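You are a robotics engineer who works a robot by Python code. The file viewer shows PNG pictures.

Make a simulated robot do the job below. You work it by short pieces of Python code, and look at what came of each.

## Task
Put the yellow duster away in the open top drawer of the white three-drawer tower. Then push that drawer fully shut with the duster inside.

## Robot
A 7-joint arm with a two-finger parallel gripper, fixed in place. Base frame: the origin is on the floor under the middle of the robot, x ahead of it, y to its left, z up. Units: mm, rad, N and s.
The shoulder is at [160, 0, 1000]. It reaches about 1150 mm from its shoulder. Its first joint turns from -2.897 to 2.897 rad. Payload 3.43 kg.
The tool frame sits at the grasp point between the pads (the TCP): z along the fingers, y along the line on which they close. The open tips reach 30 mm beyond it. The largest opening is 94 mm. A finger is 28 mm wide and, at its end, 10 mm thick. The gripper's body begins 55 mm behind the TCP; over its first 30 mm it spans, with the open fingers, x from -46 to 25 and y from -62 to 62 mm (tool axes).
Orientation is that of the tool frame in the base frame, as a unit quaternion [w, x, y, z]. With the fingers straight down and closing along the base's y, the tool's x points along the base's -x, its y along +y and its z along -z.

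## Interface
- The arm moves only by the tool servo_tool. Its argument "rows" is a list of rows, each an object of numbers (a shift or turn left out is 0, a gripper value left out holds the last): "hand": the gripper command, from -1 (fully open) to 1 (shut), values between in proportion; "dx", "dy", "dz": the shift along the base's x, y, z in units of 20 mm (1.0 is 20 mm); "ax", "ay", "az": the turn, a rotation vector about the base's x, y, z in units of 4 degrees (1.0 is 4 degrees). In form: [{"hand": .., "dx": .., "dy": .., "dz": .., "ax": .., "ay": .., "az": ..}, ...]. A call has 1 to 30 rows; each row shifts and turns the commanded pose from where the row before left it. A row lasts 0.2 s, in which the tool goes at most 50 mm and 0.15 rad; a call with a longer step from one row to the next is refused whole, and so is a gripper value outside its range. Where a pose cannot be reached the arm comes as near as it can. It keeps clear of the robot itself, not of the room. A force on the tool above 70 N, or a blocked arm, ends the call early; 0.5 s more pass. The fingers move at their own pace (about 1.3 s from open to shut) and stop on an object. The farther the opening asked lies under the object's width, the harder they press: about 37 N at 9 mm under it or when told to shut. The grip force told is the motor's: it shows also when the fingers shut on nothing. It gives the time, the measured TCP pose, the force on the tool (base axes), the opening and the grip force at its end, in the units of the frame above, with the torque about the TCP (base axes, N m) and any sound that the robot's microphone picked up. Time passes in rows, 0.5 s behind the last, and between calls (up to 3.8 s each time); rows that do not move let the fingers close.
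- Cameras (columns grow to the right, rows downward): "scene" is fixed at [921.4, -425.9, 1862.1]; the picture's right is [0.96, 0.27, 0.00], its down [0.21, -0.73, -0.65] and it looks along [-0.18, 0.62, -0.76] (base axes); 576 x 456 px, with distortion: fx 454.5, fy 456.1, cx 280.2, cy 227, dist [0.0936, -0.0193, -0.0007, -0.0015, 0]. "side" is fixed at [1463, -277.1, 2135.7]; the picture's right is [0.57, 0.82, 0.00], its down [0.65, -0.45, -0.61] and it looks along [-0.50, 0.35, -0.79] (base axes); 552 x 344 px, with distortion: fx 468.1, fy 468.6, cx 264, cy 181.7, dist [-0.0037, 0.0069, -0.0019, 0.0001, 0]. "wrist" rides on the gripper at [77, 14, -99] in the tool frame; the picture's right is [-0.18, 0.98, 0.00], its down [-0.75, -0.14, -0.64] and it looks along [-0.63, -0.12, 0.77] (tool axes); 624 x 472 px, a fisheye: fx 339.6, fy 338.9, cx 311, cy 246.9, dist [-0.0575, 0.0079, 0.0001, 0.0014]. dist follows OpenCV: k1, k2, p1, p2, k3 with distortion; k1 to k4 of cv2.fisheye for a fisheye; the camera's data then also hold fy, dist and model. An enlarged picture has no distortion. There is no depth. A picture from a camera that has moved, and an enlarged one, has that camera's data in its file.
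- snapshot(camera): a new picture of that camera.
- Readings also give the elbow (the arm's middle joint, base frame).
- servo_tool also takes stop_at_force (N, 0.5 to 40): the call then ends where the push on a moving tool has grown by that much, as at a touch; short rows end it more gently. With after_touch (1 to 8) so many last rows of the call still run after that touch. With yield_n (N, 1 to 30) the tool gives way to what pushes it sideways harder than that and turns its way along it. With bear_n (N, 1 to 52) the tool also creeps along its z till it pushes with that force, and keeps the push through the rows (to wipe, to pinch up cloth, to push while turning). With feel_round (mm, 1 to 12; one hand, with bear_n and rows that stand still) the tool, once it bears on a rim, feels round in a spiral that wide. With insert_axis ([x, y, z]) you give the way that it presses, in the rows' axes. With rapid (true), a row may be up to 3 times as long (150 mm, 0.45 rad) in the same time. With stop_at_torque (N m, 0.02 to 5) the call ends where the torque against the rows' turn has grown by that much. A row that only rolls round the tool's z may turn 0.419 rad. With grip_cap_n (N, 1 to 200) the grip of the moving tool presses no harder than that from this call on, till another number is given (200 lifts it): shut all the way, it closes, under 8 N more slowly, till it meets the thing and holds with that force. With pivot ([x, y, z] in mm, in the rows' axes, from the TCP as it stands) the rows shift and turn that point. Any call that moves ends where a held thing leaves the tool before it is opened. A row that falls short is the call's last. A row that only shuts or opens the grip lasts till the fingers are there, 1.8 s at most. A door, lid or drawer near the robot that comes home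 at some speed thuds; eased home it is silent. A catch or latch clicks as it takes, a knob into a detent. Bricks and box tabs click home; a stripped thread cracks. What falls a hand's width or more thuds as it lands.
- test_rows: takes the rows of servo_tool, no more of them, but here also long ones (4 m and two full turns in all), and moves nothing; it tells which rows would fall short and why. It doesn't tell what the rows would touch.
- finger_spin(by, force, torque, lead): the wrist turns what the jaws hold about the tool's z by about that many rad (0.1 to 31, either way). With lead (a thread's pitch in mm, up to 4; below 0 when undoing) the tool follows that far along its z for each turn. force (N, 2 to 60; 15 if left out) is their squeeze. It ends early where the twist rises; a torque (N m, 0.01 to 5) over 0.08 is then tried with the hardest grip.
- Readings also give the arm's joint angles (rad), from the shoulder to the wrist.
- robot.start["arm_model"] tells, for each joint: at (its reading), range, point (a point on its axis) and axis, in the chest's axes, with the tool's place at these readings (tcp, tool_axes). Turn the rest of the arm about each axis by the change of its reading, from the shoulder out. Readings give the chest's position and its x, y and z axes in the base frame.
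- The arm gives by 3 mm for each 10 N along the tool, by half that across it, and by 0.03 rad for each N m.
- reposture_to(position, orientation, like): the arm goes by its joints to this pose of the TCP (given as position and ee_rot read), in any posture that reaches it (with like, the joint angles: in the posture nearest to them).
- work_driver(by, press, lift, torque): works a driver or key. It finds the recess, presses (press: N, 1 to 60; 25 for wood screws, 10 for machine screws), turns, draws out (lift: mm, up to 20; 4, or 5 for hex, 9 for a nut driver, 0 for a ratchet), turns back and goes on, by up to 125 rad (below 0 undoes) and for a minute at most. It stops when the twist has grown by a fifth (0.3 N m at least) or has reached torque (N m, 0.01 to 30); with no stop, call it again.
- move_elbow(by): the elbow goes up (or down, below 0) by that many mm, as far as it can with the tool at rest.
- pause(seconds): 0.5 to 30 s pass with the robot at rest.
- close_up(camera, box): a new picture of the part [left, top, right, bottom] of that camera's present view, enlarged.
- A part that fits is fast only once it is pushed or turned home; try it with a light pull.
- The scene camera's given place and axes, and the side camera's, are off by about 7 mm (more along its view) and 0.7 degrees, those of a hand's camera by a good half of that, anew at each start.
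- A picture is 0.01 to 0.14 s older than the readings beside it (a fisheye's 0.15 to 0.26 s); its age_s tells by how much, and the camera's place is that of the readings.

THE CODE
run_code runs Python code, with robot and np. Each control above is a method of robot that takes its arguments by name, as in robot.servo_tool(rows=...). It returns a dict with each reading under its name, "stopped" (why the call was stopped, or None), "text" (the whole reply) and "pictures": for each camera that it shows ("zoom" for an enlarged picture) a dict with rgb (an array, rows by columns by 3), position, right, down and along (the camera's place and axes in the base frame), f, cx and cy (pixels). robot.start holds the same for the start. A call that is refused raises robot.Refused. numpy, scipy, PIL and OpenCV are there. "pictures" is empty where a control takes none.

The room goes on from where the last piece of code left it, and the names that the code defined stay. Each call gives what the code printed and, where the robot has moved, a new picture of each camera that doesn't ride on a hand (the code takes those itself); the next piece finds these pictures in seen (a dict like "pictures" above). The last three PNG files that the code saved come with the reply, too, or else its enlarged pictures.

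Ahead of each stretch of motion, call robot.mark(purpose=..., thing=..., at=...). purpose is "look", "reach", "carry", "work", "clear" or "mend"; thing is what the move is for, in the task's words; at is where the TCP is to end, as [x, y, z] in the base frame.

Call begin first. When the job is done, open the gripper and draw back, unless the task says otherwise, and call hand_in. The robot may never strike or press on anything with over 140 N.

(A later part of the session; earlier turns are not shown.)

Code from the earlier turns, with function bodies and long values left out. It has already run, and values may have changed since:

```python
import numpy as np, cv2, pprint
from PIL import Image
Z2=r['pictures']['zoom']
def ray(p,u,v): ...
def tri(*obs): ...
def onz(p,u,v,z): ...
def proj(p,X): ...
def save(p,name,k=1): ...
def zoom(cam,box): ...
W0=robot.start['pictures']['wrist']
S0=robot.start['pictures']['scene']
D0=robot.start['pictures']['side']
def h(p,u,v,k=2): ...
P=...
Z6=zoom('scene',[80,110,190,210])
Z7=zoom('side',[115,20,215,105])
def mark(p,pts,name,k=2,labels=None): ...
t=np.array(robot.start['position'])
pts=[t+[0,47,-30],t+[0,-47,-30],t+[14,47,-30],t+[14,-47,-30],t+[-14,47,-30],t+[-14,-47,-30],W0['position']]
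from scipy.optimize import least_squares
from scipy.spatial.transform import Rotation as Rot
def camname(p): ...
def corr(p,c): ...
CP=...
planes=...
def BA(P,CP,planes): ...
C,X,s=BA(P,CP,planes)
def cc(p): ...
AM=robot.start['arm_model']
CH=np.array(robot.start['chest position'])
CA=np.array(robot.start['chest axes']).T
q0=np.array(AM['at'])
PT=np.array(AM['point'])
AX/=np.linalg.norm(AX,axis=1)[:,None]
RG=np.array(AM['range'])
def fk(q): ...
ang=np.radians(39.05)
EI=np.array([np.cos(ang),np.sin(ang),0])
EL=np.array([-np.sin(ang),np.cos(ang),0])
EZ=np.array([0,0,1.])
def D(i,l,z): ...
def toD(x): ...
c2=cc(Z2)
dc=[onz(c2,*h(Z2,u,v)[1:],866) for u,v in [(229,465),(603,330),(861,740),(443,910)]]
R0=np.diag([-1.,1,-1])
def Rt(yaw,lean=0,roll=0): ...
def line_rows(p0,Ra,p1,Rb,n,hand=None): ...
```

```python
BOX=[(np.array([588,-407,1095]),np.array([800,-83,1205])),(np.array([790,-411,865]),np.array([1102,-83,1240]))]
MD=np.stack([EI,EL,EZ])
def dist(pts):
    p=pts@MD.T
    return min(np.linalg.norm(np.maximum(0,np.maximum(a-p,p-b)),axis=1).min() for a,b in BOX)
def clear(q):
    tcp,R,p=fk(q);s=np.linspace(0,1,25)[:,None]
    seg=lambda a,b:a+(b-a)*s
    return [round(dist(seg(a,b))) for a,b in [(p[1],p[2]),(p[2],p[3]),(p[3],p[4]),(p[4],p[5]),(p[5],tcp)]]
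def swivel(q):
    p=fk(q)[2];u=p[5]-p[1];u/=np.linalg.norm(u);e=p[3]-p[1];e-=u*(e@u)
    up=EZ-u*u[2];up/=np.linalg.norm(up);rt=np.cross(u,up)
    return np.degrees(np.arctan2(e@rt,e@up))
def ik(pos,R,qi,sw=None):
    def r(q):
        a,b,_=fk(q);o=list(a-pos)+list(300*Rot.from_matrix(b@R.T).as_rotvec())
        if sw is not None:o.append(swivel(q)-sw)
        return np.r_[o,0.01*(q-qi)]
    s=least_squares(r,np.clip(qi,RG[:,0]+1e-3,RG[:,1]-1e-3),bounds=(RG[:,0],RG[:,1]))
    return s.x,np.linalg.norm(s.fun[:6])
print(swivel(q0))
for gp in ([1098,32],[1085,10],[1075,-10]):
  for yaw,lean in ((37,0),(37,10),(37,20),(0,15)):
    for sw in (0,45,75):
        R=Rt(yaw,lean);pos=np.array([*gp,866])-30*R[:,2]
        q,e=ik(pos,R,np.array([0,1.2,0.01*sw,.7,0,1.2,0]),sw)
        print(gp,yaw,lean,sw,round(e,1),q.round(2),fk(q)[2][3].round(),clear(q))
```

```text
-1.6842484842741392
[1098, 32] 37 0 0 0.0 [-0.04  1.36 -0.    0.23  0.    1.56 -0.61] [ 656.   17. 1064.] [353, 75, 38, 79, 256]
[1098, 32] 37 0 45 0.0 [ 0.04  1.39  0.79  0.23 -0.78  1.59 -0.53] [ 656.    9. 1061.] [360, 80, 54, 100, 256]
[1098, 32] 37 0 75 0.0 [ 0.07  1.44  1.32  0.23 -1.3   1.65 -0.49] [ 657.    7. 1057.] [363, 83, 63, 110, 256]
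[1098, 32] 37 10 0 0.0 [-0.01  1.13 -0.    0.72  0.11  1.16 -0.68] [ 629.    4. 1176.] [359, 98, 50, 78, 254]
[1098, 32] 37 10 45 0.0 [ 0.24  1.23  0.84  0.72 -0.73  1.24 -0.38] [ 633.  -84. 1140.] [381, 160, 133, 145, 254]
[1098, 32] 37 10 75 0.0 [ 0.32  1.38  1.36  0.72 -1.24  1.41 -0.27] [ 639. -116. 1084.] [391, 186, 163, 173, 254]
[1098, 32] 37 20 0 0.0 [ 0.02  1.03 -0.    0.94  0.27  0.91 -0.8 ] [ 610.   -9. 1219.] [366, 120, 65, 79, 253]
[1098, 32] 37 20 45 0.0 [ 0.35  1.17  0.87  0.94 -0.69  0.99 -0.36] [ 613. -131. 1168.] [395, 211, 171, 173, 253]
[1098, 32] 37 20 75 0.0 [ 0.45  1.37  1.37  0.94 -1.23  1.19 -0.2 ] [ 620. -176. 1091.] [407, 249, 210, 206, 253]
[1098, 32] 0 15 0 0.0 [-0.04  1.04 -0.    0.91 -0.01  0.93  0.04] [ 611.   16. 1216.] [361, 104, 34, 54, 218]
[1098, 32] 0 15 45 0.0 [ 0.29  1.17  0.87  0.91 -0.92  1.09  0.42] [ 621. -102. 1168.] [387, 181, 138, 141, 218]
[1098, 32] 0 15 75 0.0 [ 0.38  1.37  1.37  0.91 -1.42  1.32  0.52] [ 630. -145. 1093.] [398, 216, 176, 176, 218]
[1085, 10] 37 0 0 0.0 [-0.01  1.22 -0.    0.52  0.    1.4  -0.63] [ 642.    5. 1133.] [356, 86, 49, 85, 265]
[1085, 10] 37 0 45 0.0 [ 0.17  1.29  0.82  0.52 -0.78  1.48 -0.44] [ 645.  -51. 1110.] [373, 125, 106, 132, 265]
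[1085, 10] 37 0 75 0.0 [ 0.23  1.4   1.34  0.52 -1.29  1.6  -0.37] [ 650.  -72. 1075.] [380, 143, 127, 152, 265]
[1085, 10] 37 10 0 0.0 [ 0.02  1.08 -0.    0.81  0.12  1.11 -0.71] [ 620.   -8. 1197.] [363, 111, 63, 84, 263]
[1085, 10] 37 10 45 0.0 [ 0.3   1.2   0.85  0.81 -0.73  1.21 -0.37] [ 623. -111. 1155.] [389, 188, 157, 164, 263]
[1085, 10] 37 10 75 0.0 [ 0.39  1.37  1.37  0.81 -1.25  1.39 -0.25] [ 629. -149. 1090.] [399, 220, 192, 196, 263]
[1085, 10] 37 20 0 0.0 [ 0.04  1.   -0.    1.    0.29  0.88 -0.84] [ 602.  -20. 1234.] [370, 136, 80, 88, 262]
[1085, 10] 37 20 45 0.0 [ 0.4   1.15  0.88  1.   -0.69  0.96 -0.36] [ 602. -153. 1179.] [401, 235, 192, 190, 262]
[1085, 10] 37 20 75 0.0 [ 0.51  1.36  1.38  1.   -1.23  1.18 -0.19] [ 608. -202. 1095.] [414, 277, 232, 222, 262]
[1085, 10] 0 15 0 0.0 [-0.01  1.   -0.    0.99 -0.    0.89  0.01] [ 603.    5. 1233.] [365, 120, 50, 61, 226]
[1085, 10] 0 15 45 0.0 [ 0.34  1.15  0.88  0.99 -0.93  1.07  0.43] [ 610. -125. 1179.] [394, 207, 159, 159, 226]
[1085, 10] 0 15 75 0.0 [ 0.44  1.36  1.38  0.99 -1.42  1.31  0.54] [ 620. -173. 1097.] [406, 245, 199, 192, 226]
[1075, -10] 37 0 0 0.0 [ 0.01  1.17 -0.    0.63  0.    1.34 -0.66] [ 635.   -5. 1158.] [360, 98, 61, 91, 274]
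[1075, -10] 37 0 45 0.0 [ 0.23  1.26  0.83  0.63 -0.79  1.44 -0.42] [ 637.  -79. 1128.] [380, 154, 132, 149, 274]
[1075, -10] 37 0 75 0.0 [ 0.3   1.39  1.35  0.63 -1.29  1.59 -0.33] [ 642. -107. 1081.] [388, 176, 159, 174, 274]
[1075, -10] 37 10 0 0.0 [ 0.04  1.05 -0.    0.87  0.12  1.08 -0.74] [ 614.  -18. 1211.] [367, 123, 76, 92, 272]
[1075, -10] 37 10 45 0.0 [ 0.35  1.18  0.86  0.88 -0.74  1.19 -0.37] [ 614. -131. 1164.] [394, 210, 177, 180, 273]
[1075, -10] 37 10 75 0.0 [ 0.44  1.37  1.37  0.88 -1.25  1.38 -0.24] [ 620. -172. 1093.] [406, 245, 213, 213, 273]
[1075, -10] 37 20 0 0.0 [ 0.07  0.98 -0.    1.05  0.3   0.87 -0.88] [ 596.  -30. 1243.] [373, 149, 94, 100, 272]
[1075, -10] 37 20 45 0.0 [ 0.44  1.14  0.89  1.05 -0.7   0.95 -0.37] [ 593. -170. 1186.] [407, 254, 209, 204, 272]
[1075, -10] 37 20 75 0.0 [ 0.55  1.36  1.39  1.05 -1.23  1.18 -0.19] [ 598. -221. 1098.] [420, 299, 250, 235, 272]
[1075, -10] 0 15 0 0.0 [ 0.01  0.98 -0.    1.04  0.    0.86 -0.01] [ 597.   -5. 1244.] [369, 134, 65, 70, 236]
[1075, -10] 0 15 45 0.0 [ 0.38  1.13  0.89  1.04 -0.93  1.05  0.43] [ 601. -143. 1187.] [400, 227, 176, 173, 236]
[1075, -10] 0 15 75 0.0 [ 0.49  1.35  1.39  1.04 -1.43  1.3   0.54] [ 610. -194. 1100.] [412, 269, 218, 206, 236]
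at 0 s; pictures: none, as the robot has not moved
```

```python
for gp in ([1085,15],[1075,5]):
  for yaw,lean in ((-52,0),(-52,8),(-52,15)):
    for sw in (0,45,60,75):
        R=Rt(yaw,lean);pos=np.array([*gp,866])-30*R[:,2]
        q,e=ik(pos,R,np.array([0,1.2,0.01*sw,.7,0,1.2,0]),sw)
        print(gp,yaw,lean,sw,toD([*gp,0]),round(e,1),q.round(2),fk(q)[2][3].round(),clear(q))
print(Rt(-52,10))
Rg=Rt(-52,10)
for tgt in ([930,-50,1270],[1000,-30,1150],[1060,0,1000]):
    q1,e=ik(np.array(tgt),Rg,np.array([0.3,1.,.8,.9,-.7,1.2,1]),55);print(tgt,e,q1.round(2))
    for a in np.linspace(0,1,9):
        q=q0+(q1-q0)*a;print('   ',fk(q)[0].round(),fk(q)[2][3].round(),clear(q))
```

```text
[1085, 15] -52 0 0 [ 852.1 -671.9    0. ] 0.0 [-0.02  1.22 -0.    0.52  0.    1.4   0.92] [ 642.    8. 1133.] [356, 84, 46, 82, 261]
[1085, 15] -52 0 45 [ 852.1 -671.9    0. ] 0.0 [ 0.16  1.29  0.82  0.52 -0.78  1.48  1.12] [ 646.  -49. 1110.] [372, 123, 103, 130, 261]
[1085, 15] -52 0 60 [ 852.1 -671.9    0. ] 0.0 [ 0.2   1.34  1.08  0.52 -1.04  1.54  1.16] [ 648.  -61. 1094.] [376, 133, 116, 141, 261]
[1085, 15] -52 0 75 [ 852.1 -671.9    0. ] 0.0 [ 0.22  1.4   1.34  0.52 -1.29  1.6   1.19] [ 650.  -69. 1074.] [379, 140, 124, 149, 261]
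[1085, 15] -52 8 0 [ 852.1 -671.9    0. ] 0.0 [-0.05  1.13 -0.    0.71 -0.12  1.22  0.99] [ 628.   21. 1176.] [356, 87, 30, 60, 228]
[1085, 15] -52 8 45 [ 852.1 -671.9    0. ] 0.0 [ 0.2   1.23  0.84  0.71 -0.93  1.36  1.25] [ 636.  -66. 1140.] [377, 143, 112, 126, 228]
[1085, 15] -52 8 60 [ 852.1 -671.9    0. ] 0.0 [ 0.25  1.3   1.1   0.71 -1.18  1.45  1.29] [ 640.  -86. 1114.] [382, 158, 130, 143, 228]
[1085, 15] -52 8 75 [ 852.1 -671.9    0. ] 0.0 [ 0.28  1.38  1.36  0.71 -1.42  1.54  1.32] [ 643.  -98. 1085.] [386, 168, 142, 154, 228]
[1085, 15] -52 15 0 [ 852.1 -671.9    0. ] 0.0 [-0.07  1.08 -0.    0.83 -0.24  1.09  1.08] [ 618.   32. 1200.] [357, 88, 15, 42, 200]
[1085, 15] -52 15 45 [ 852.1 -671.9    0. ] 0.0 [ 0.22  1.2   0.86  0.83 -1.06  1.3   1.36] [ 630.  -74. 1156.] [380, 153, 112, 120, 200]
[1085, 15] -52 15 60 [ 852.1 -671.9    0. ] 0.0 [ 0.28  1.28  1.12  0.83 -1.31  1.4   1.4 ] [ 635.  -97. 1125.] [385, 171, 133, 139, 200]
[1085, 15] -52 15 75 [ 852.1 -671.9    0. ] 0.0 [ 0.31  1.38  1.37  0.83 -1.55  1.51  1.42] [ 640. -112. 1089.] [390, 182, 147, 152, 200]
[1075, 5] -52 0 0 [ 838.  -673.4    0. ] 0.0 [-0.01  1.16 -0.    0.63  0.    1.34  0.91] [ 635.    2. 1158.] [358, 93, 52, 83, 262]
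[1075, 5] -52 0 45 [ 838.  -673.4    0. ] 0.0 [ 0.21  1.26  0.83  0.63 -0.79  1.44  1.15] [ 639.  -72. 1128.] [378, 146, 123, 141, 262]
[1075, 5] -52 0 60 [ 838.  -673.4    0. ] 0.0 [ 0.26  1.32  1.09  0.63 -1.04  1.51  1.2 ] [ 641.  -88. 1106.] [383, 160, 140, 156, 262]
[1075, 5] -52 0 75 [ 838.  -673.4    0. ] 0.0 [ 0.29  1.39  1.35  0.63 -1.29  1.59  1.24] [ 644.  -99. 1081.] [386, 169, 150, 166, 262]
[1075, 5] -52 8 0 [ 838.  -673.4    0. ] 0.0 [-0.04  1.09 -0.    0.79 -0.12  1.18  0.98] [ 621.   16. 1193.] [359, 96, 36, 61, 230]
[1075, 5] -52 8 45 [ 838.  -673.4    0. ] 0.0 [ 0.24  1.21  0.85  0.79 -0.93  1.34  1.27] [ 629.  -84. 1152.] [382, 162, 127, 136, 230]
[1075, 5] -52 8 60 [ 838.  -673.4    0. ] 0.0 [ 0.3   1.28  1.11  0.79 -1.18  1.43  1.32] [ 633. -106. 1123.] [388, 179, 148, 154, 230]
[1075, 5] -52 8 75 [ 838.  -673.4    0. ] 0.0 [ 0.33  1.37  1.37  0.79 -1.42  1.53  1.35] [ 638. -120. 1089.] [392, 190, 161, 167, 230]
[1075, 5] -52 15 0 [ 838.  -673.4    0. ] 0.0 [-0.06  1.04 -0.    0.9  -0.25  1.06  1.07] [ 611.   27. 1215.] [359, 97, 21, 43, 202]
[1075, 5] -52 15 45 [ 838.  -673.4    0. ] 0.0 [ 0.26  1.18  0.87  0.9  -1.07  1.28  1.38] [ 624.  -89. 1166.] [384, 169, 124, 128, 202]
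[1075, 5] -52 15 60 [ 838.  -673.4    0. ] 0.0 [ 0.32  1.27  1.13  0.9  -1.32  1.39  1.42] [ 629. -115. 1132.] [390, 190, 147, 150, 202]
[1075, 5] -52 15 75 [ 838.  -673.4    0. ] 0.0 [ 0.36  1.37  1.37  0.9  -1.55  1.51  1.44] [ 634. -132. 1093.] [395, 202, 162, 163, 202]
[[-0.606  0.788  0.107]
 [ 0.776  0.616 -0.137]
 [-0.174  0.    -0.985]]
[930, -50, 1270] 2.5420128789561653e-07 [ 0.51  0.82  1.26  0.9  -0.97  1.77  1.24]
    [ 533.   58. 1343.] [  96.   -0. 1497.] [473, 489, 518, 369, 194]
    [ 588.   75. 1339.] [ 160.    9. 1501.] [469, 471, 474, 343, 158]
    [ 644.   88. 1331.] [ 223.   10. 1497.] [459, 446, 433, 326, 131]
    [ 699.   96. 1322.] [ 284.    2. 1485.] [447, 421, 396, 314, 117]
    [ 752.   95. 1313.] [ 342.  -15. 1467.] [437, 397, 362, 290, 108]
    [ 802.   83. 1304.] [ 394.  -39. 1441.] [429, 373, 332, 273, 105]
    [ 850.   57. 1295.] [ 439.  -70. 1410.] [424, 351, 304, 265, 124]
    [ 893.   13. 1285.] [ 476. -106. 1374.] [422, 331, 281, 260, 167]
    [ 930.  -50. 1270.] [ 505. -146. 1332.] [423, 315, 275, 262, 227]
[1000, -30, 1150] 2.1605515629823513e-07 [ 0.41  0.96  1.16  0.86 -1.03  1.64  1.26]
    [ 533.   58. 1343.] [  96.   -0. 1497.] [473, 489, 518, 369, 194]
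    [ 599.   74. 1333.] [ 169.    9. 1501.] [468, 468, 467, 336, 149]
    [ 664.   88. 1317.] [ 241.    9. 1494.] [455, 439, 418, 312, 114]
    [ 729.   96. 1298.] [ 311.    2. 1478.] [440, 407, 372, 285, 93]
    [ 791.   98. 1275.] [ 376.  -14. 1452.] [428, 374, 327, 244, 71]
    [ 850.   89. 1250.] [ 435.  -36. 1417.] [418, 339, 284, 211, 75]
    [ 906.   66. 1222.] [ 486.  -63. 1375.] [412, 302, 240, 191, 109]
    [ 957.   27. 1190.] [ 528.  -95. 1326.] [408, 266, 206, 189, 158]
    [1000.  -30. 1150.] [ 561. -130. 1271.] [407, 248, 199, 190, 225]
[1060, 0, 1000] 2.2425755877406263e-07 [ 0.3   1.15  1.07  0.79 -1.09  1.5   1.29]
    [ 533.   58. 1343.] [  96.   -0. 1497.] [473, 489, 518, 369, 194]
    [ 612.   74. 1327.] [ 180.    8. 1500.] [467, 463, 459, 328, 139]
    [ 690.   89. 1302.] [ 264.   10. 1490.] [450, 428, 401, 296, 97]
    [ 765.  101. 1269.] [ 344.    4. 1466.] [432, 387, 342, 247, 64]
    [ 837.  106. 1229.] [ 418.   -9. 1429.] [417, 341, 283, 190, 45]
    [ 904.  101. 1183.] [ 483.  -27. 1382.] [405, 289, 223, 142, 64]
    [ 965.   83. 1131.] [ 539.  -49. 1324.] [396, 233, 161, 119, 101]
    [1018.   50. 1071.] [ 582.  -74. 1258.] [390, 191, 123, 119, 151]
    [1060.   -0. 1000.] [ 614. -101. 1186.] [389, 184, 140, 143, 221]
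at 0 s; pictures: none, as the robot has not moved
```

```python
def quat(R): x,y,z,w=Rot.from_matrix(R).as_quat();return [float(w),float(x),float(y),float(z)]
def Rof(r): w,x,y,z=r['ee_rot'];return Rot.from_quat([x,y,z,w]).as_matrix()
def gpts(tcp,R):
    L=[[x,y,z] for x in(-14,14) for y in(-57,57) for z in (30,-20)]+[[x,y,z] for x in(-46,25) for y in(-62,62) for z in (-55,-100)]+[[95,14,-85]]
    return tcp+np.array(L)@R.T
Rg=Rt(-52,0);T1=np.array([945,-45,1240.])
q1,e=ik(T1,Rg,np.array([0.3,1.,.8,.9,-.7,1.2,1]),58);print(e,q1)
cl=[round(dist(gpts(*fk(q0+(q1-q0)*a)[:2]))) for a in np.linspace(0,1,15)];print(cl)
if e<1 and min(cl)>45:
    robot.mark(purpose='reach',thing='yellow duster',at=[1082,14,896])
    r=robot.reposture_to(position=T1.tolist(),orientation=quat(Rg),like=q1.tolist());print(r['text'])
    q=np.array(r['joint angles']);print(swivel(q),clear(q))
    W1=robot.snapshot(camera='wrist')['pictures']['wrist'];mark(cc(W1),dc+[[1082,14,866]],'w1.png')
```

```text
2.3353049673734364e-07 [ 0.454  0.897  1.237  0.776 -0.872  1.84   1.21 ]
[140, 118, 101, 92, 85, 78, 71, 65, 59, 52, 52, 75, 113, 142, 166]
clock: 5.2
position: [945.1, -44.4, 1239.6]
ee_rot: [-0.002, 0.439, 0.899, -0.001]
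wrist_force: [1.1, -0.2, -0.5]
ft_torque: [-0.05, 0.02, 0.01]
finger_gap: 94.1
grasp_force: 0.0
joint angles: [0.433, 0.862, 1.127, 0.768, -0.785, 1.819, 1.182]
elbow: [528.3, -129.0, 1309.1]
chest position: [161.0, -0.4, 999.2]
chest axes: [[1.0, 0.0, -0.0008], [0.0, 1.0, 0.0], [0.0008, 0.0, 1.0]]
52.063572907237585 [414, 280, 250, 246, 227]
at 5 s; pictures: scene, side, w1.png
```

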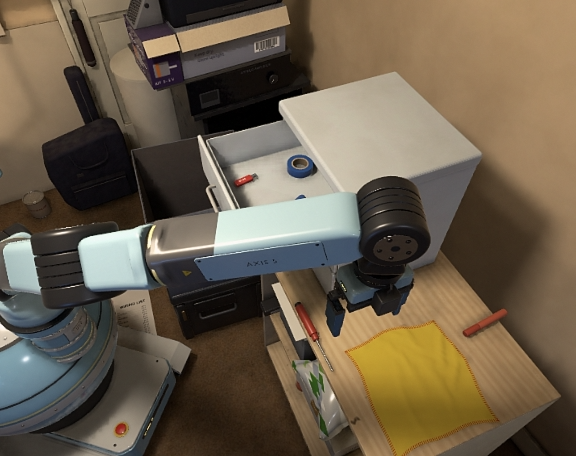

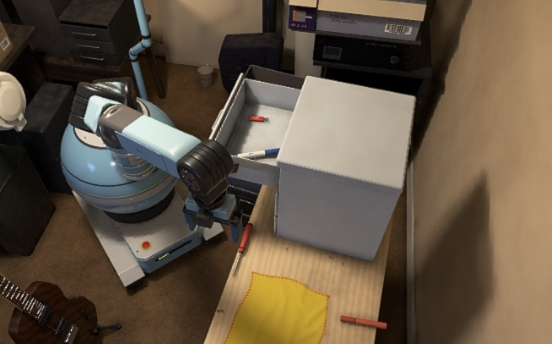

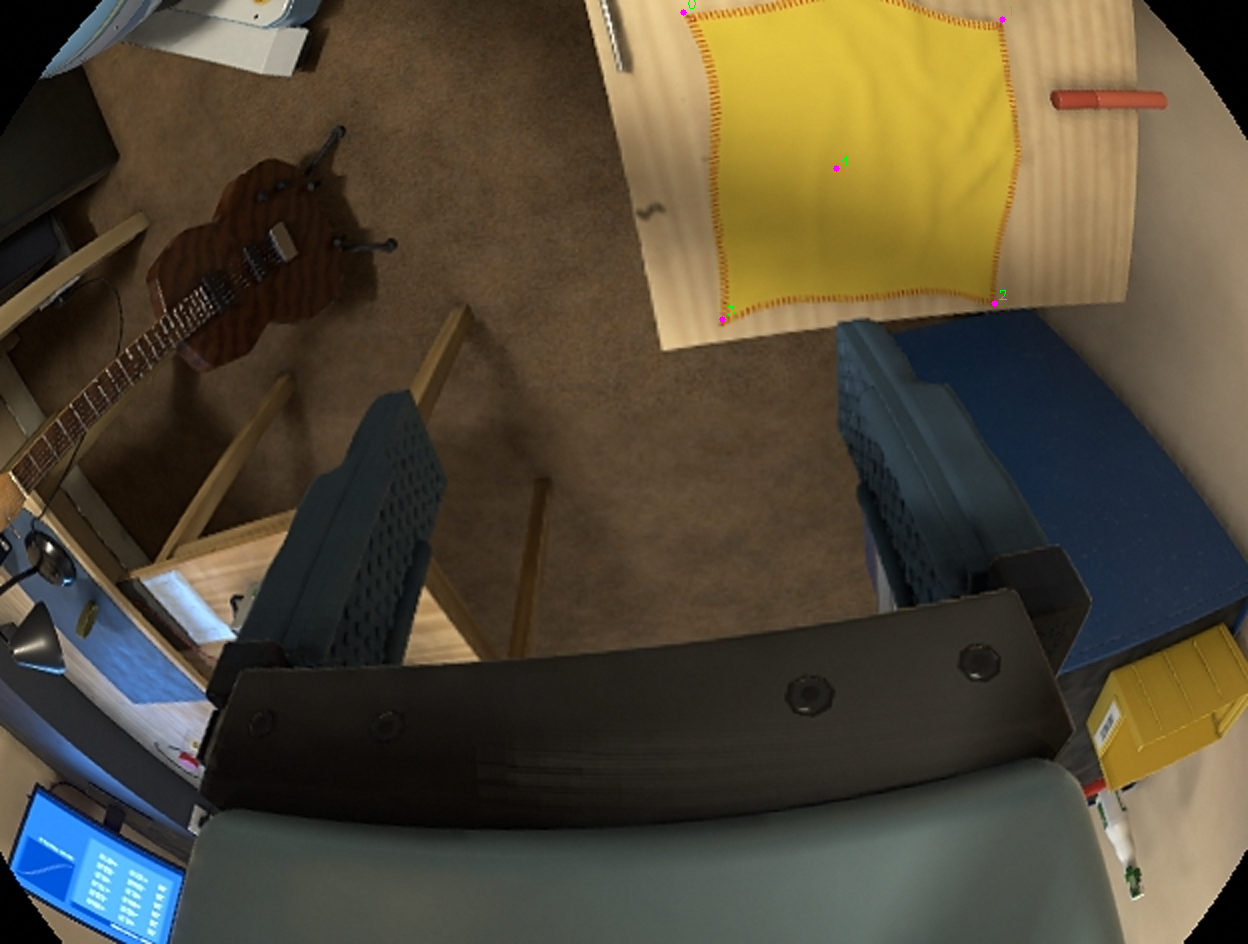

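```python
cur_p=T1.copy();cur_R=Rg.copy()
def path_rows(way,step=30,astep=6,ease=True,hands=None):
    """smooth path through waypoints [(p,R)...] starting from the commanded pose"""
    from scipy.interpolate import PchipInterpolator
    from scipy.spatial.transform import Slerp
    ps=np.array([cur_p]+[np.array(w[0],float) for w in way]);Rs=Rot.from_matrix([cur_R]+[w[1] for w in way])
    L=[max(np.linalg.norm(ps[i+1]-ps[i])/step,np.degrees((Rs[i+1]*Rs[i].inv()).magnitude())/astep,1e-3) for i in range(len(way))]
    s=np.r_[0,np.cumsum(L)];n=int(np.ceil(s[-1]))+(2 if ease else 0)
    w=np.ones(n)
    if ease and n>=4: w[0]=w[-1]=.35;w[1]=w[-2]=.75
    u=np.clip(np.r_[0,np.cumsum(w)]/w.sum()*s[-1],0,s[-1])
    pp=PchipInterpolator(s,ps)(u);RR=Slerp(s,Rs)(u);rows=[]
    for i in range(n):
        d=(pp[i+1]-pp[i])/20;a=(RR[i+1]*RR[i].inv()).as_rotvec(degrees=True)/4
        rows.append({k:float(v) for k,v in zip(['dx','dy','dz','ax','ay','az'],np.r_[d,a])})
    return rows,pp,RR
def report(r):
    print(r['text']);q=np.array(r['joint angles']);print('swivel',round(swivel(q),1),'clear',clear(q),'D',toD(r['position']));return q
T2=np.array([1035,-8,1070.])
for sw in (0,20,50): qq,e=ik(T2,Rg,q,sw);print(sw,e,clear(qq))
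rows,pp,RR=path_rows([(T2,Rg)])
r=robot.servo_tool(rows=rows);q=report(r);cur_p=T2.copy()
```

```text
0 2.9240804798756097e-07 [370, 140, 97, 106, 247]
20 2.536660222564819e-07 [379, 160, 119, 126, 247]
50 1.990835187278845e-07 [389, 182, 146, 151, 247]
clock: 7.4
position: [1033.3, -9.3, 1072.5]
ee_rot: [-0.002, 0.439, 0.899, -0.001]
wrist_force: [-0.6, 0.1, -0.4]
ft_torque: [0.01, -0.02, -0.01]
finger_gap: 94.1
grasp_force: 0.1
joint angles: [0.295, 1.089, 1.051, 0.665, -0.881, 1.667, 1.183]
elbow: [601.8, -94.5, 1213.0]
joints allow a turn about the tool's z of: [1.92, -4.189]
chest position: [161.0, -0.4, 999.2]
chest axes: [[1.0, 0.0, -0.0009], [0.0, 1.0, 0.0], [0.0009, 0.0, 1.0]]
swivel 53.9 clear [390, 187, 151, 156, 247] D [ 796.6 -658.2 1072.5]
at 7 s; pictures: scene, side
```

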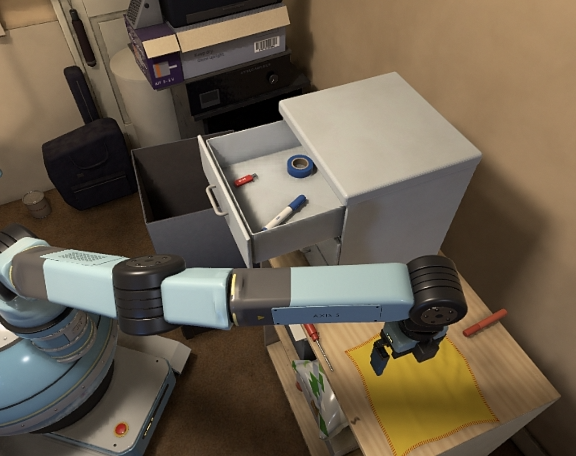

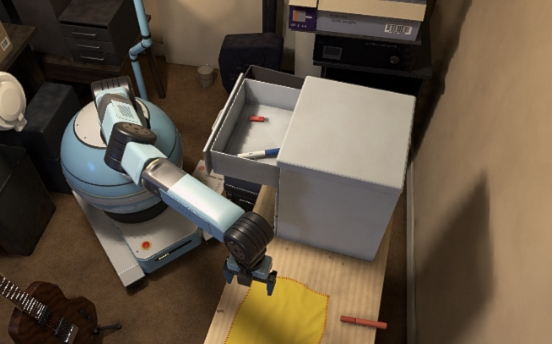

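```python
T3=np.array([1083,14,920.])
rows,pp,RR=path_rows([([1074,10,975],Rg),(T3,Rg)])
r=robot.servo_tool(rows=rows);q=report(r);cur_p=T3.copy()
if not r['stopped'] and min(clear(q))>95:
    r=robot.servo_tool(rows=[{'dz':-0.2}]*4+[{'dz':-0.125}]*9,stop_at_force=3);q=report(r)
W2=robot.snapshot(camera='wrist')['pictures']['wrist'];save(W2,'w2.png',1.5)
```

```text
clock: 9.6
position: [1082.9, 13.4, 919.8]
ee_rot: [-0.002, 0.439, 0.899, -0.001]
wrist_force: [-0.4, 0.1, -0.2]
ft_torque: [0.02, -0.02, 0.01]
finger_gap: 94.1
grasp_force: 0.1
joint angles: [0.188, 1.297, 0.988, 0.513, -0.934, 1.55, 1.143]
elbow: [643.2, -57.3, 1113.8]
joints allow a turn about the tool's z of: [1.92, -4.189]
chest position: [161.1, -0.4, 999.2]
chest axes: [[1.0, 0.0, -0.0009], [0.0, 1.0, 0.0], [0.0009, 0.0, 1.0]]
swivel 54.2 clear [375, 130, 111, 135, 261] D [ 849.4 -671.8  919.8]
clock: 11.6
position: [1081.4, 13.6, 899.1]
ee_rot: [-0.002, 0.439, 0.899, 0.0]
wrist_force: [0.1, -1.0, 1.5]
ft_torque: [0.01, -0.06, -0.01]
finger_gap: 94.1
grasp_force: 0.1
joint angles: [0.201, 1.306, 0.977, 0.553, -0.929, 1.511, 1.161]
elbow: [644.7, -60.6, 1108.3]
joints allow a turn about the tool's z of: [1.92, -4.189]
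chest position: [161.1, -0.4, 999.2]
chest axes: [[1.0, 0.0, -0.0009], [0.0, 1.0, 0.0], [0.0009, 0.0, 1.0]]
stopped in row 7: the force on the tool changed by as much as was asked; the commanded pose now lies on the row's line, as far along as the tool got
swivel 53.6 clear [376, 136, 116, 139, 260] D [ 848.4 -670.7  899.1]
at 12 s; pictures: scene, side, w2.png
```

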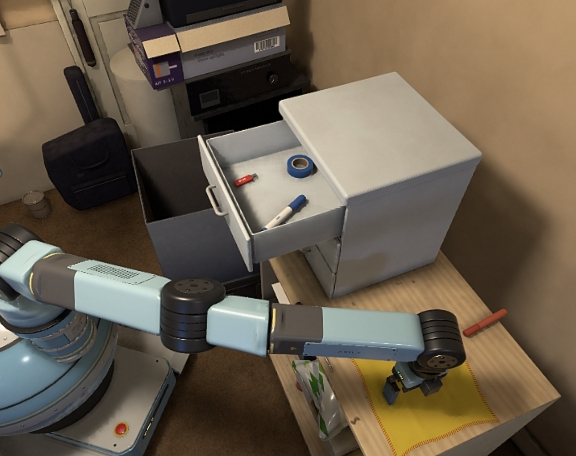

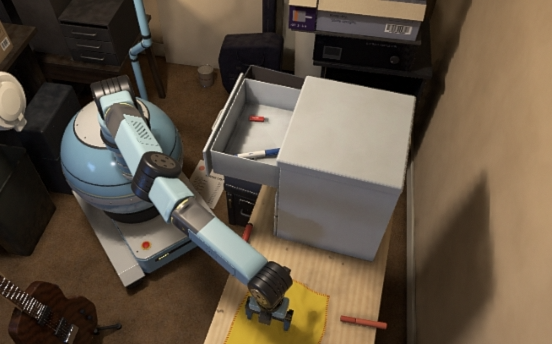

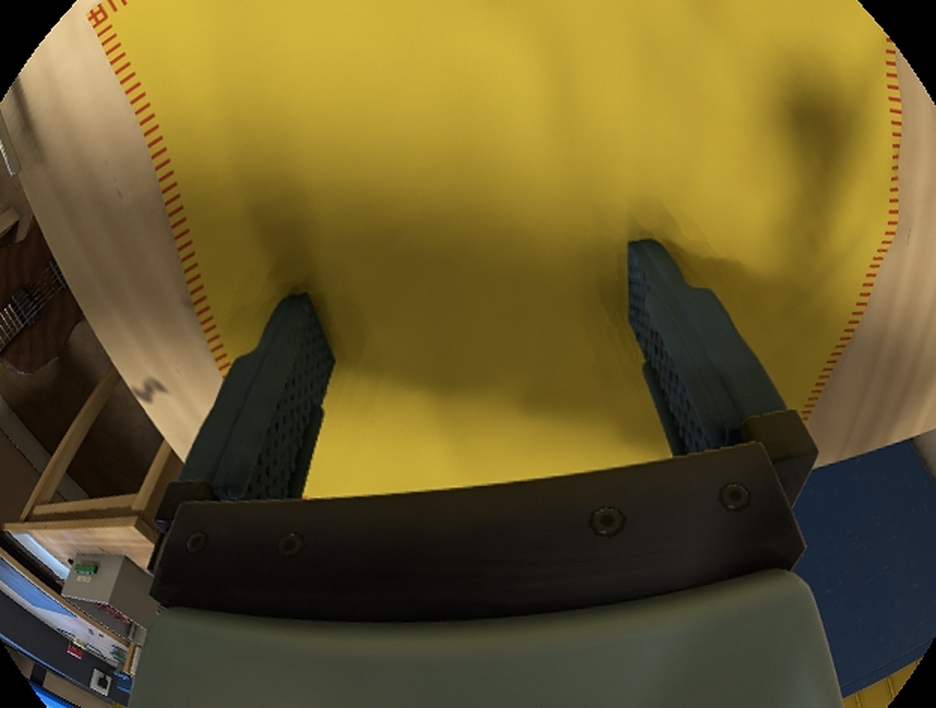

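```python
robot.mark(purpose='work',thing='yellow duster',at=[1082,14,898])
r=robot.servo_tool(rows=[{'hand':-1}]*3+[{'hand':1}]*5,bear_n=5);q=report(r)
W3=robot.snapshot(camera='wrist')['pictures']['wrist'];save(W3,'w3.png',1.5)
save(zoom('side',[200,240,380,344]),'s3.png',1.5)
```

```text
clock: 18.1
position: [1083.2, 12.2, 899.3]
ee_rot: [-0.001, 0.438, 0.899, 0.001]
wrist_force: [-0.7, -0.4, 4.5]
mean force: [-0.49, 0.05, 4.72]
ft_torque: [0.0, 0.06, 0.0]
finger_gap: 6.4
grasp_force: 14.1
joint angles: [0.201, 1.306, 0.974, 0.55, -0.925, 1.51, 1.155]
elbow: [643.0, -59.5, 1108.9]
joints allow a turn about the tool's z of: [1.92, -4.189]
chest position: [160.9, -0.4, 999.2]
chest axes: [[1.0, 0.0, -0.0006], [0.0, 1.0, 0.0], [0.0006, 0.0, 1.0]]
swivel 53.5 clear [376, 136, 117, 140, 261] D [ 848.9 -672.9  899.3]
at 19 s; pictures: scene, side, w3.png, s3.png
```

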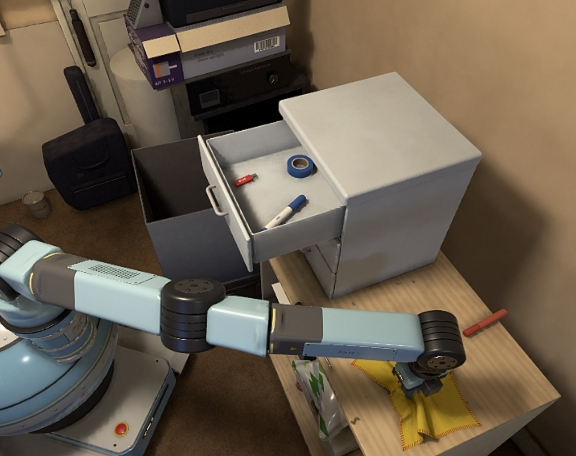

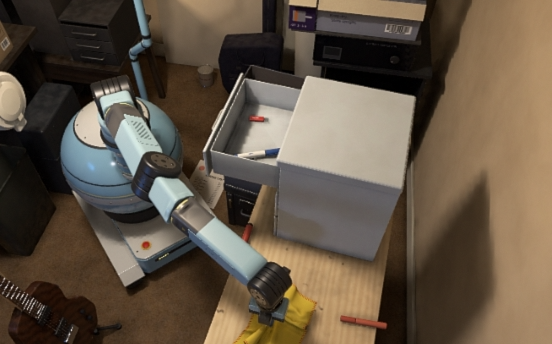

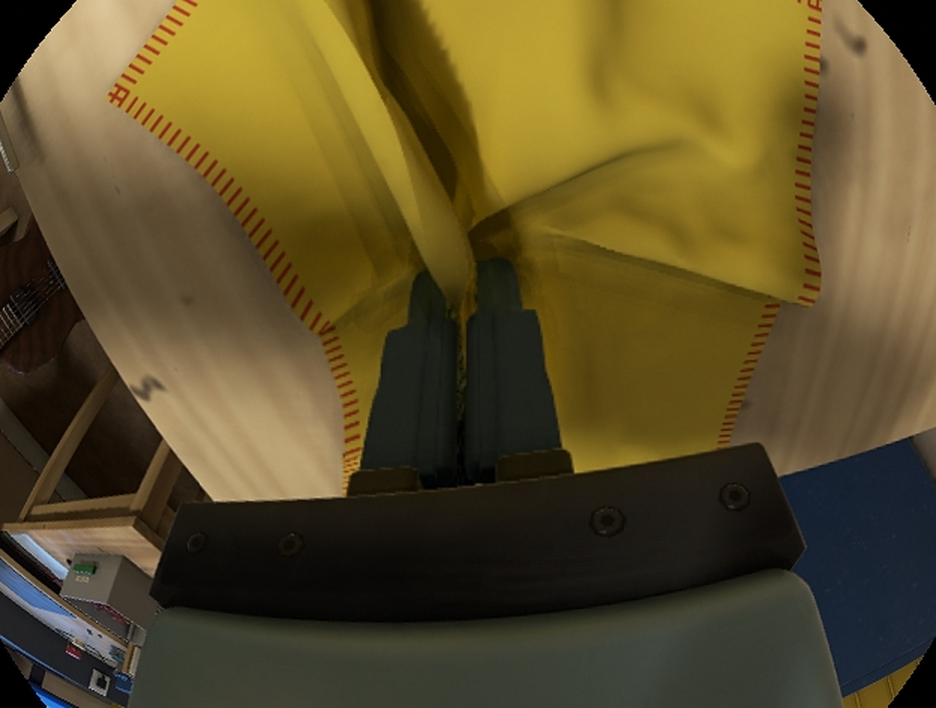

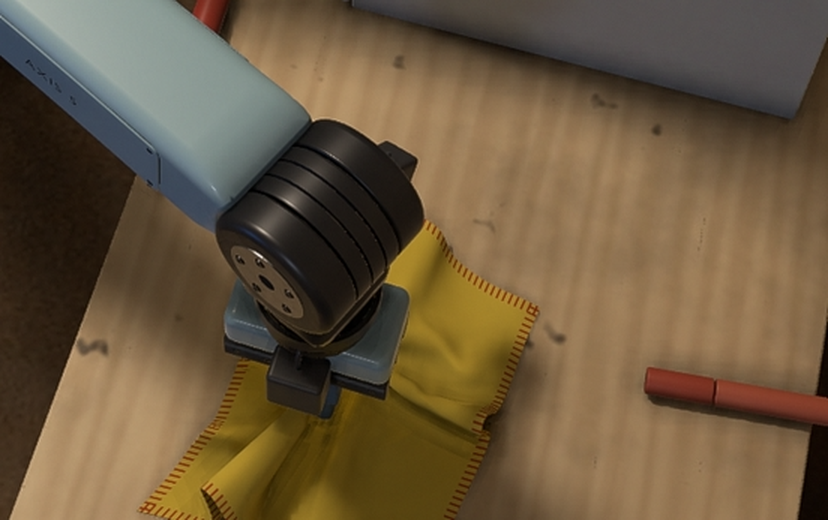

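```python
robot.mark(purpose='carry',thing='yellow duster',at=[698,251,1180])
cur_p=np.array([1083,13,898.])
T4=np.array([945,-10,1240.])
rows,pp,RR=path_rows([([1078,11,960],Rg),([1040,0,1075],Rg),(T4,Rg)],step=26)
for x in rows:x['hand']=1
print(robot.test_rows(rows=rows)['text'])
r=robot.servo_tool(rows=rows);q=report(r);cur_p=T4.copy()
W4=robot.snapshot(camera='wrist')['pictures']['wrist'];save(W4,'w4.png',1.5)
A=zoom('scene',[270,230,480,420]);B=zoom('side',[150,160,350,320]);save(A,'a.png',1.5);save(B,'b.png',1.5)
```

```text
every row is in reach
clock: 23.8
position: [944.8, -8.8, 1237.7]
ee_rot: [-0.001, 0.438, 0.899, 0.0]
wrist_force: [-0.3, -0.5, -0.1]
ft_torque: [0.04, 0.02, 0.01]
finger_gap: 6.3
grasp_force: 13.8
joint angles: [0.394, 0.845, 1.1, 0.792, -0.75, 1.796, 1.223]
elbow: [529.0, -112.3, 1314.1]
joints allow a turn about the tool's z of: [1.92, -4.363]
chest position: [161.0, -0.4, 999.2]
chest axes: [[1.0, 0.0, -0.0008], [0.0, 1.0, 0.0], [0.0008, 0.0, 1.0]]
swivel 50.1 clear [411, 272, 238, 232, 197] D [ 728.2 -602.1 1237.7]
at 25 s; pictures: scene, side, w4.png, a.png, b.png
```

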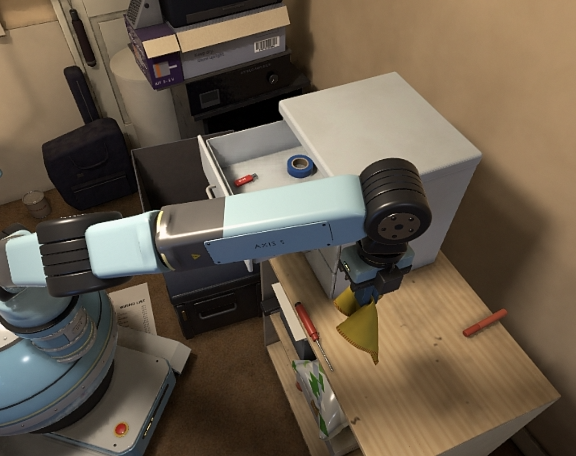

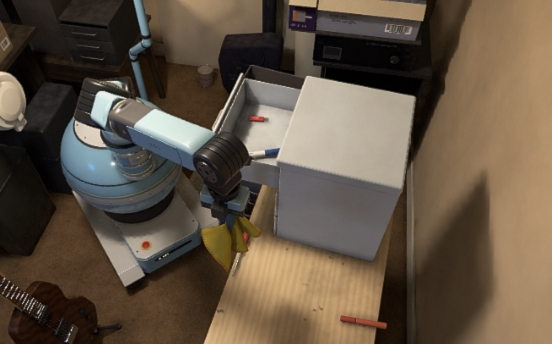

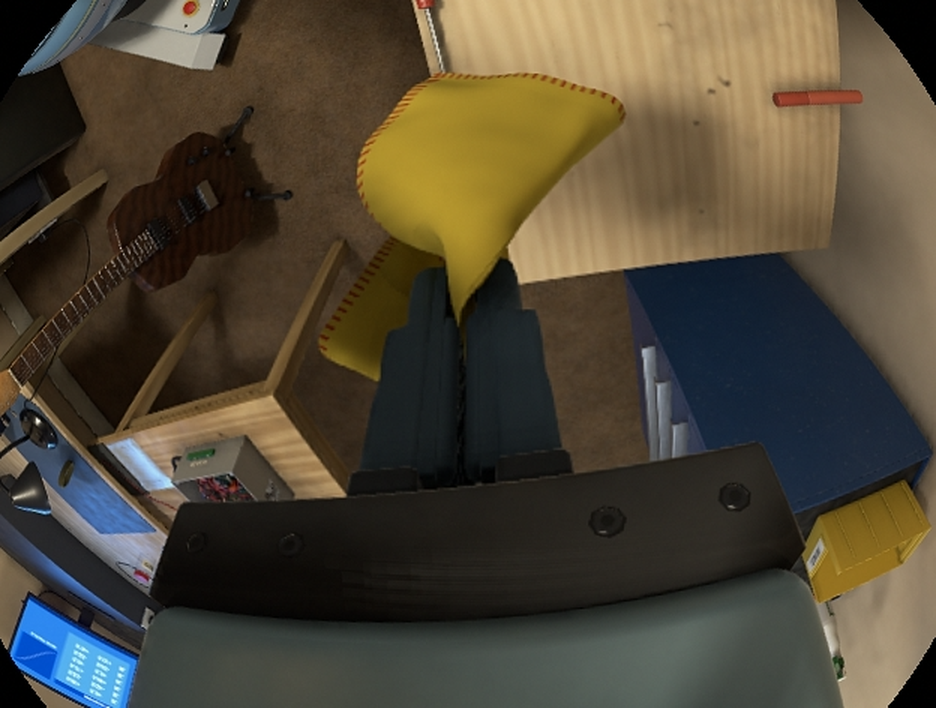

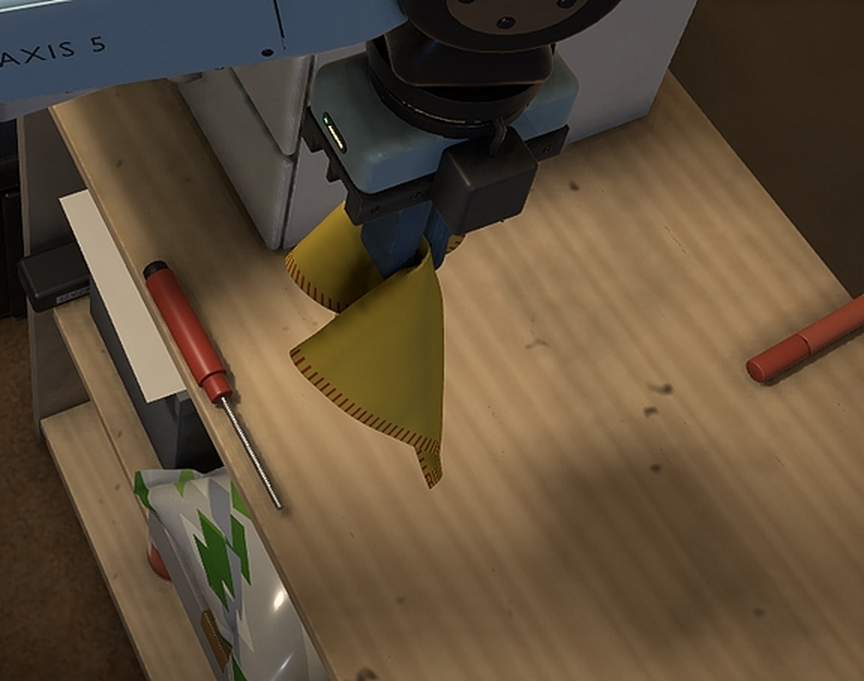

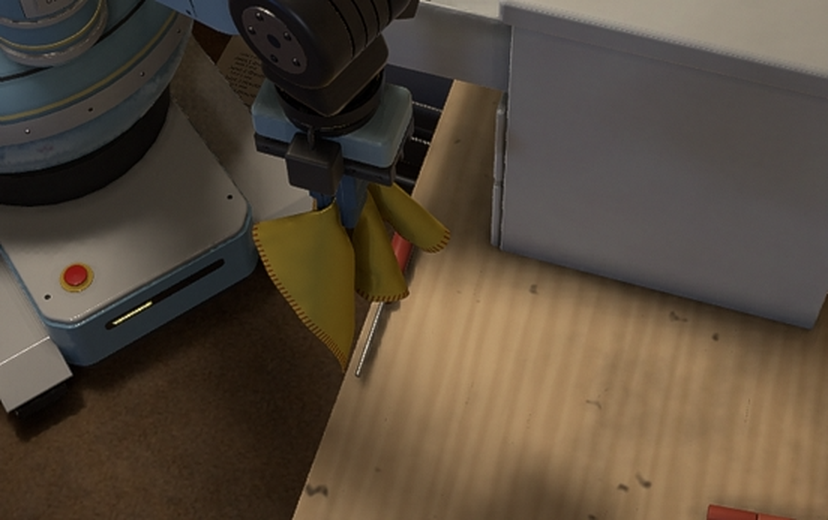

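```python
tp=np.array(r['position']);cA,cB,cW=cc(A),cc(B),cc(W4)
k=1.5
for n,o in {'left':[h(cA,290,353,k),h(cB,255,228,k),h(cW,319,343,k)],'lowtip':[h(cA,434,489,k),h(cB,345,372,k)],'right':[h(cA,464,239,k),h(cB,449,238,k),h(cW,625,112,k)],'farleft':[h(cA,286,262,k),h(cW,420,82,k)]}.items():
    x,e=tri(*o);print(n,x,e,'rel',toD(x-tp))
# visual hull of the hanging cloth
def ymask(p):
    hsv=cv2.cvtColor(p['rgb'],cv2.COLOR_RGB2HSV);return (hsv[...,0]>18)&(hsv[...,0]<35)&(hsv[...,1]>165)&(hsv[...,2]>25)
g=np.mgrid[-150:151:5,-180:181:5,-260:10:5].reshape(3,-1).T;G=tp+g@MD
ok=np.ones(len(G),bool)
for p in (cA,cB):
    m=cv2.dilate(ymask(p).astype(np.uint8),np.ones((5,5)))>0;uv=proj(p,G).round().astype(int)
    ins=(uv[:,0]>=0)&(uv[:,1]>=0)&(uv[:,0]<m.shape[1])&(uv[:,1]<m.shape[0]);o=np.zeros(len(G),bool);o[ins]=m[uv[ins,1],uv[ins,0]];ok&=o
for z in range(-250,10,20):
    s_=g[ok&(g[:,2]==z)]
    if len(s_):print(z,len(s_),s_.min(0)[:2],s_.max(0)[:2])
```

```text
left [ 908.4  -63.4 1185.2] [2.4, 2.4, 0.4] rel [-62.7 -19.5 -52.5]
lowtip [ 989.1  -46.1 1059.4] [0.9, 0.9] rel [  10.9  -56.9 -178.3]
right [ 976.3   59.3 1134.6] [5.2, 4.5, 1.8] rel [  67.4   33.  -103.1]
farleft [ 896.9   28.2 1112.8] [4.1, 4.1] rel [ -13.9   58.9 -124.9]
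-250 39 [-45  15] [ 40 130]
-230 68 [-5 35] [ 45 120]
-210 99 [-10  25] [ 50 115]
-190 142 [-15 -15] [ 50 105]
-170 192 [-25 -45] [ 45 100]
-150 236 [-30 -55] [40 90]
-130 264 [-35 -60] [60 80]
-110 263 [-45 -65] [60 75]
-90 244 [-140 -105] [55 65]
-70 211 [-55 -65] [45 50]
-50 173 [-60 -70] [40 15]
-30 119 [-55 -70] [30 -5]
-10 77 [-50 -75] [ 20 -10]
at 25 s; pictures: none, as the robot has not moved
```

```python
Rd=Rt(-51,0)
T5=D(698,-280,1410)
rows,pp,RR=path_rows([(D(700,-555,1355),Rg),(D(694,-450,1428),Rd),(D(696,-350,1432),Rd),(T5,Rd)],step=24)
for x in rows:x['hand']=1
tr=robot.test_rows(rows=rows)['text'];print(len(rows),tr)
if tr.startswith('every'):
    r=robot.servo_tool(rows=rows);q=report(r);cur_p=T5.copy();cur_R=Rd.copy()
    W5=robot.snapshot(camera='wrist')['pictures']['wrist']
    tp=np.array(r['position'])
    rim=[D(610,-390,1197),D(790,-390,1197),D(790,-100,1197),D(610,-100,1197),[tp[0],tp[1],1197],[tp[0],tp[1],1105]]
    mark(cc(W5),rim,'w5.png',k=1.5)
    A=zoom('scene',[170,60,380,280]);B=zoom('side',[170,30,350,200]);mark(cc(A),rim,'a.png',k=1.5);mark(cc(B),rim,'b.png',k=1.5)
```

```text
20 every row is in reach
clock: 34.4
position: [717.0, 224.0, 1407.8]
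ee_rot: [0.0, 0.43, 0.903, 0.0]
wrist_force: [-0.3, -0.3, -0.2]
ft_torque: [0.0, 0.0, -0.02]
finger_gap: 6.3
grasp_force: 14.0
joint angles: [-0.059, 0.311, 0.492, 1.037, -0.147, 1.826, 1.384]
elbow: [344.4, 32.8, 1465.5]
joints allow a turn about the tool's z of: [1.745, -4.712]
chest position: [160.9, -0.4, 999.2]
chest axes: [[1.0, 0.0, -0.0007], [0.0, 1.0, 0.0], [0.0007, 0.0, 1.0]]
swivel 12.0 clear [427, 373, 378, 369, 195] D [ 697.9 -277.8 1407.8]
at 36 s; pictures: scene, side, w5.png, a.png, b.png
```

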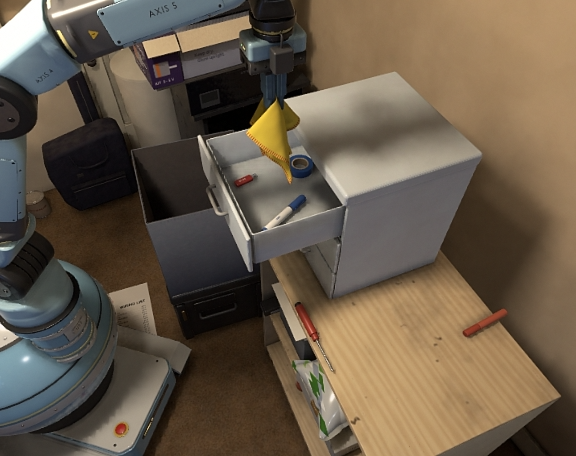

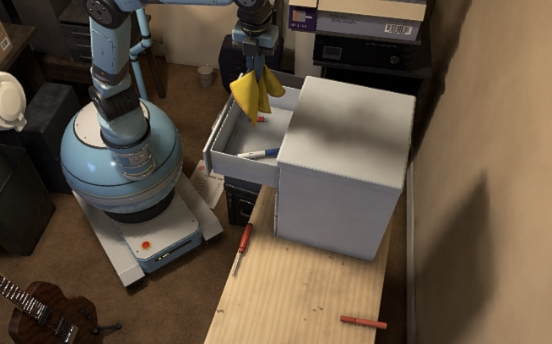

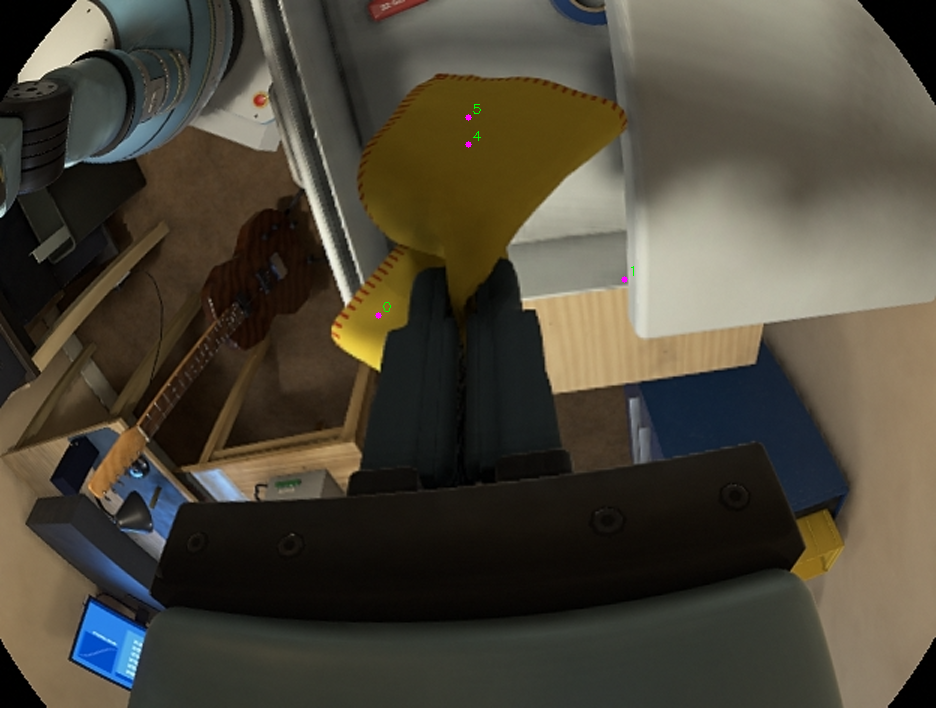

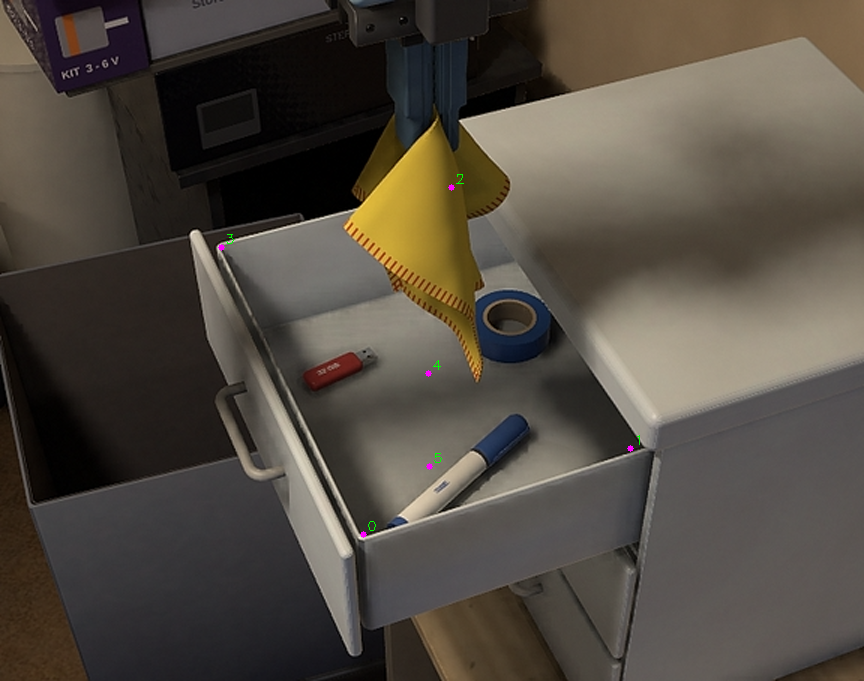

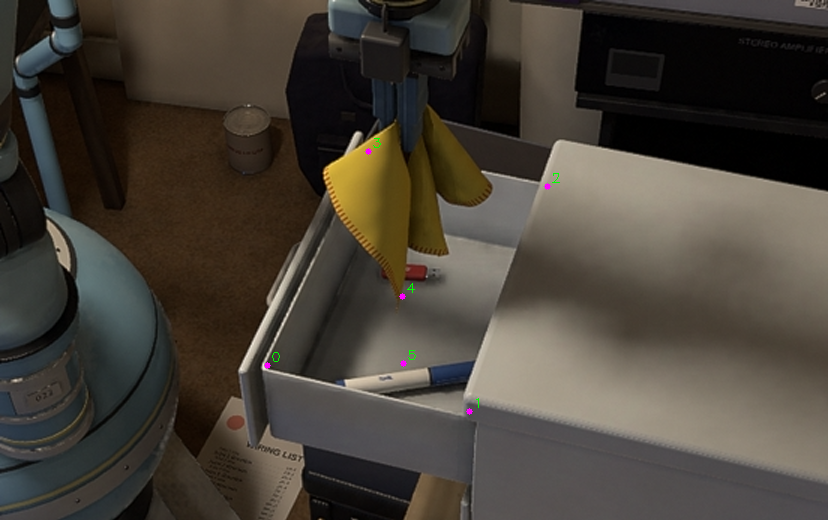

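```python
T6=D(700,-200,1168)
robot.mark(purpose='carry',thing='yellow duster',at=T6.round().tolist())
rows,pp,RR=path_rows([(D(698,-278,1290),Rd),(D(699,-250,1225),Rd),(T6,Rd)],step=16)
for x in rows:x['hand']=1
r=robot.servo_tool(rows=rows);q=report(r);cur_p=T6.copy()
W6=robot.snapshot(camera='wrist')['pictures']['wrist'];save(W6,'w6.png',1.5)
A=zoom('scene',[185,110,365,280]);B=zoom('side',[185,55,335,200]);save(A,'a.png',1.5);save(B,'b.png',1.5)
```

```text
clock: 40.8
position: [668.3, 286.9, 1168.0]
ee_rot: [0.0, 0.43, 0.903, 0.0]
wrist_force: [-1.3, -1.7, 0.7]
ft_torque: [0.01, -0.02, 0.02]
finger_gap: 6.3
grasp_force: 13.6
joint angles: [-0.117, 0.244, 0.483, 1.679, -0.117, 1.248, 1.515]
elbow: [313.5, 35.4, 1473.2]
joints allow a turn about the tool's z of: [1.571, -5.411]
chest position: [160.8, -0.4, 999.2]
chest axes: [[1.0, 0.0, -0.0006], [0.0, 1.0, 0.0], [0.0006, 0.0, 1.0]]
swivel 7.7 clear [433, 391, 317, 163, 0] D [ 699.7 -198.2 1168. ]
at 42 s; pictures: scene, side, w6.png, a.png, b.png
```

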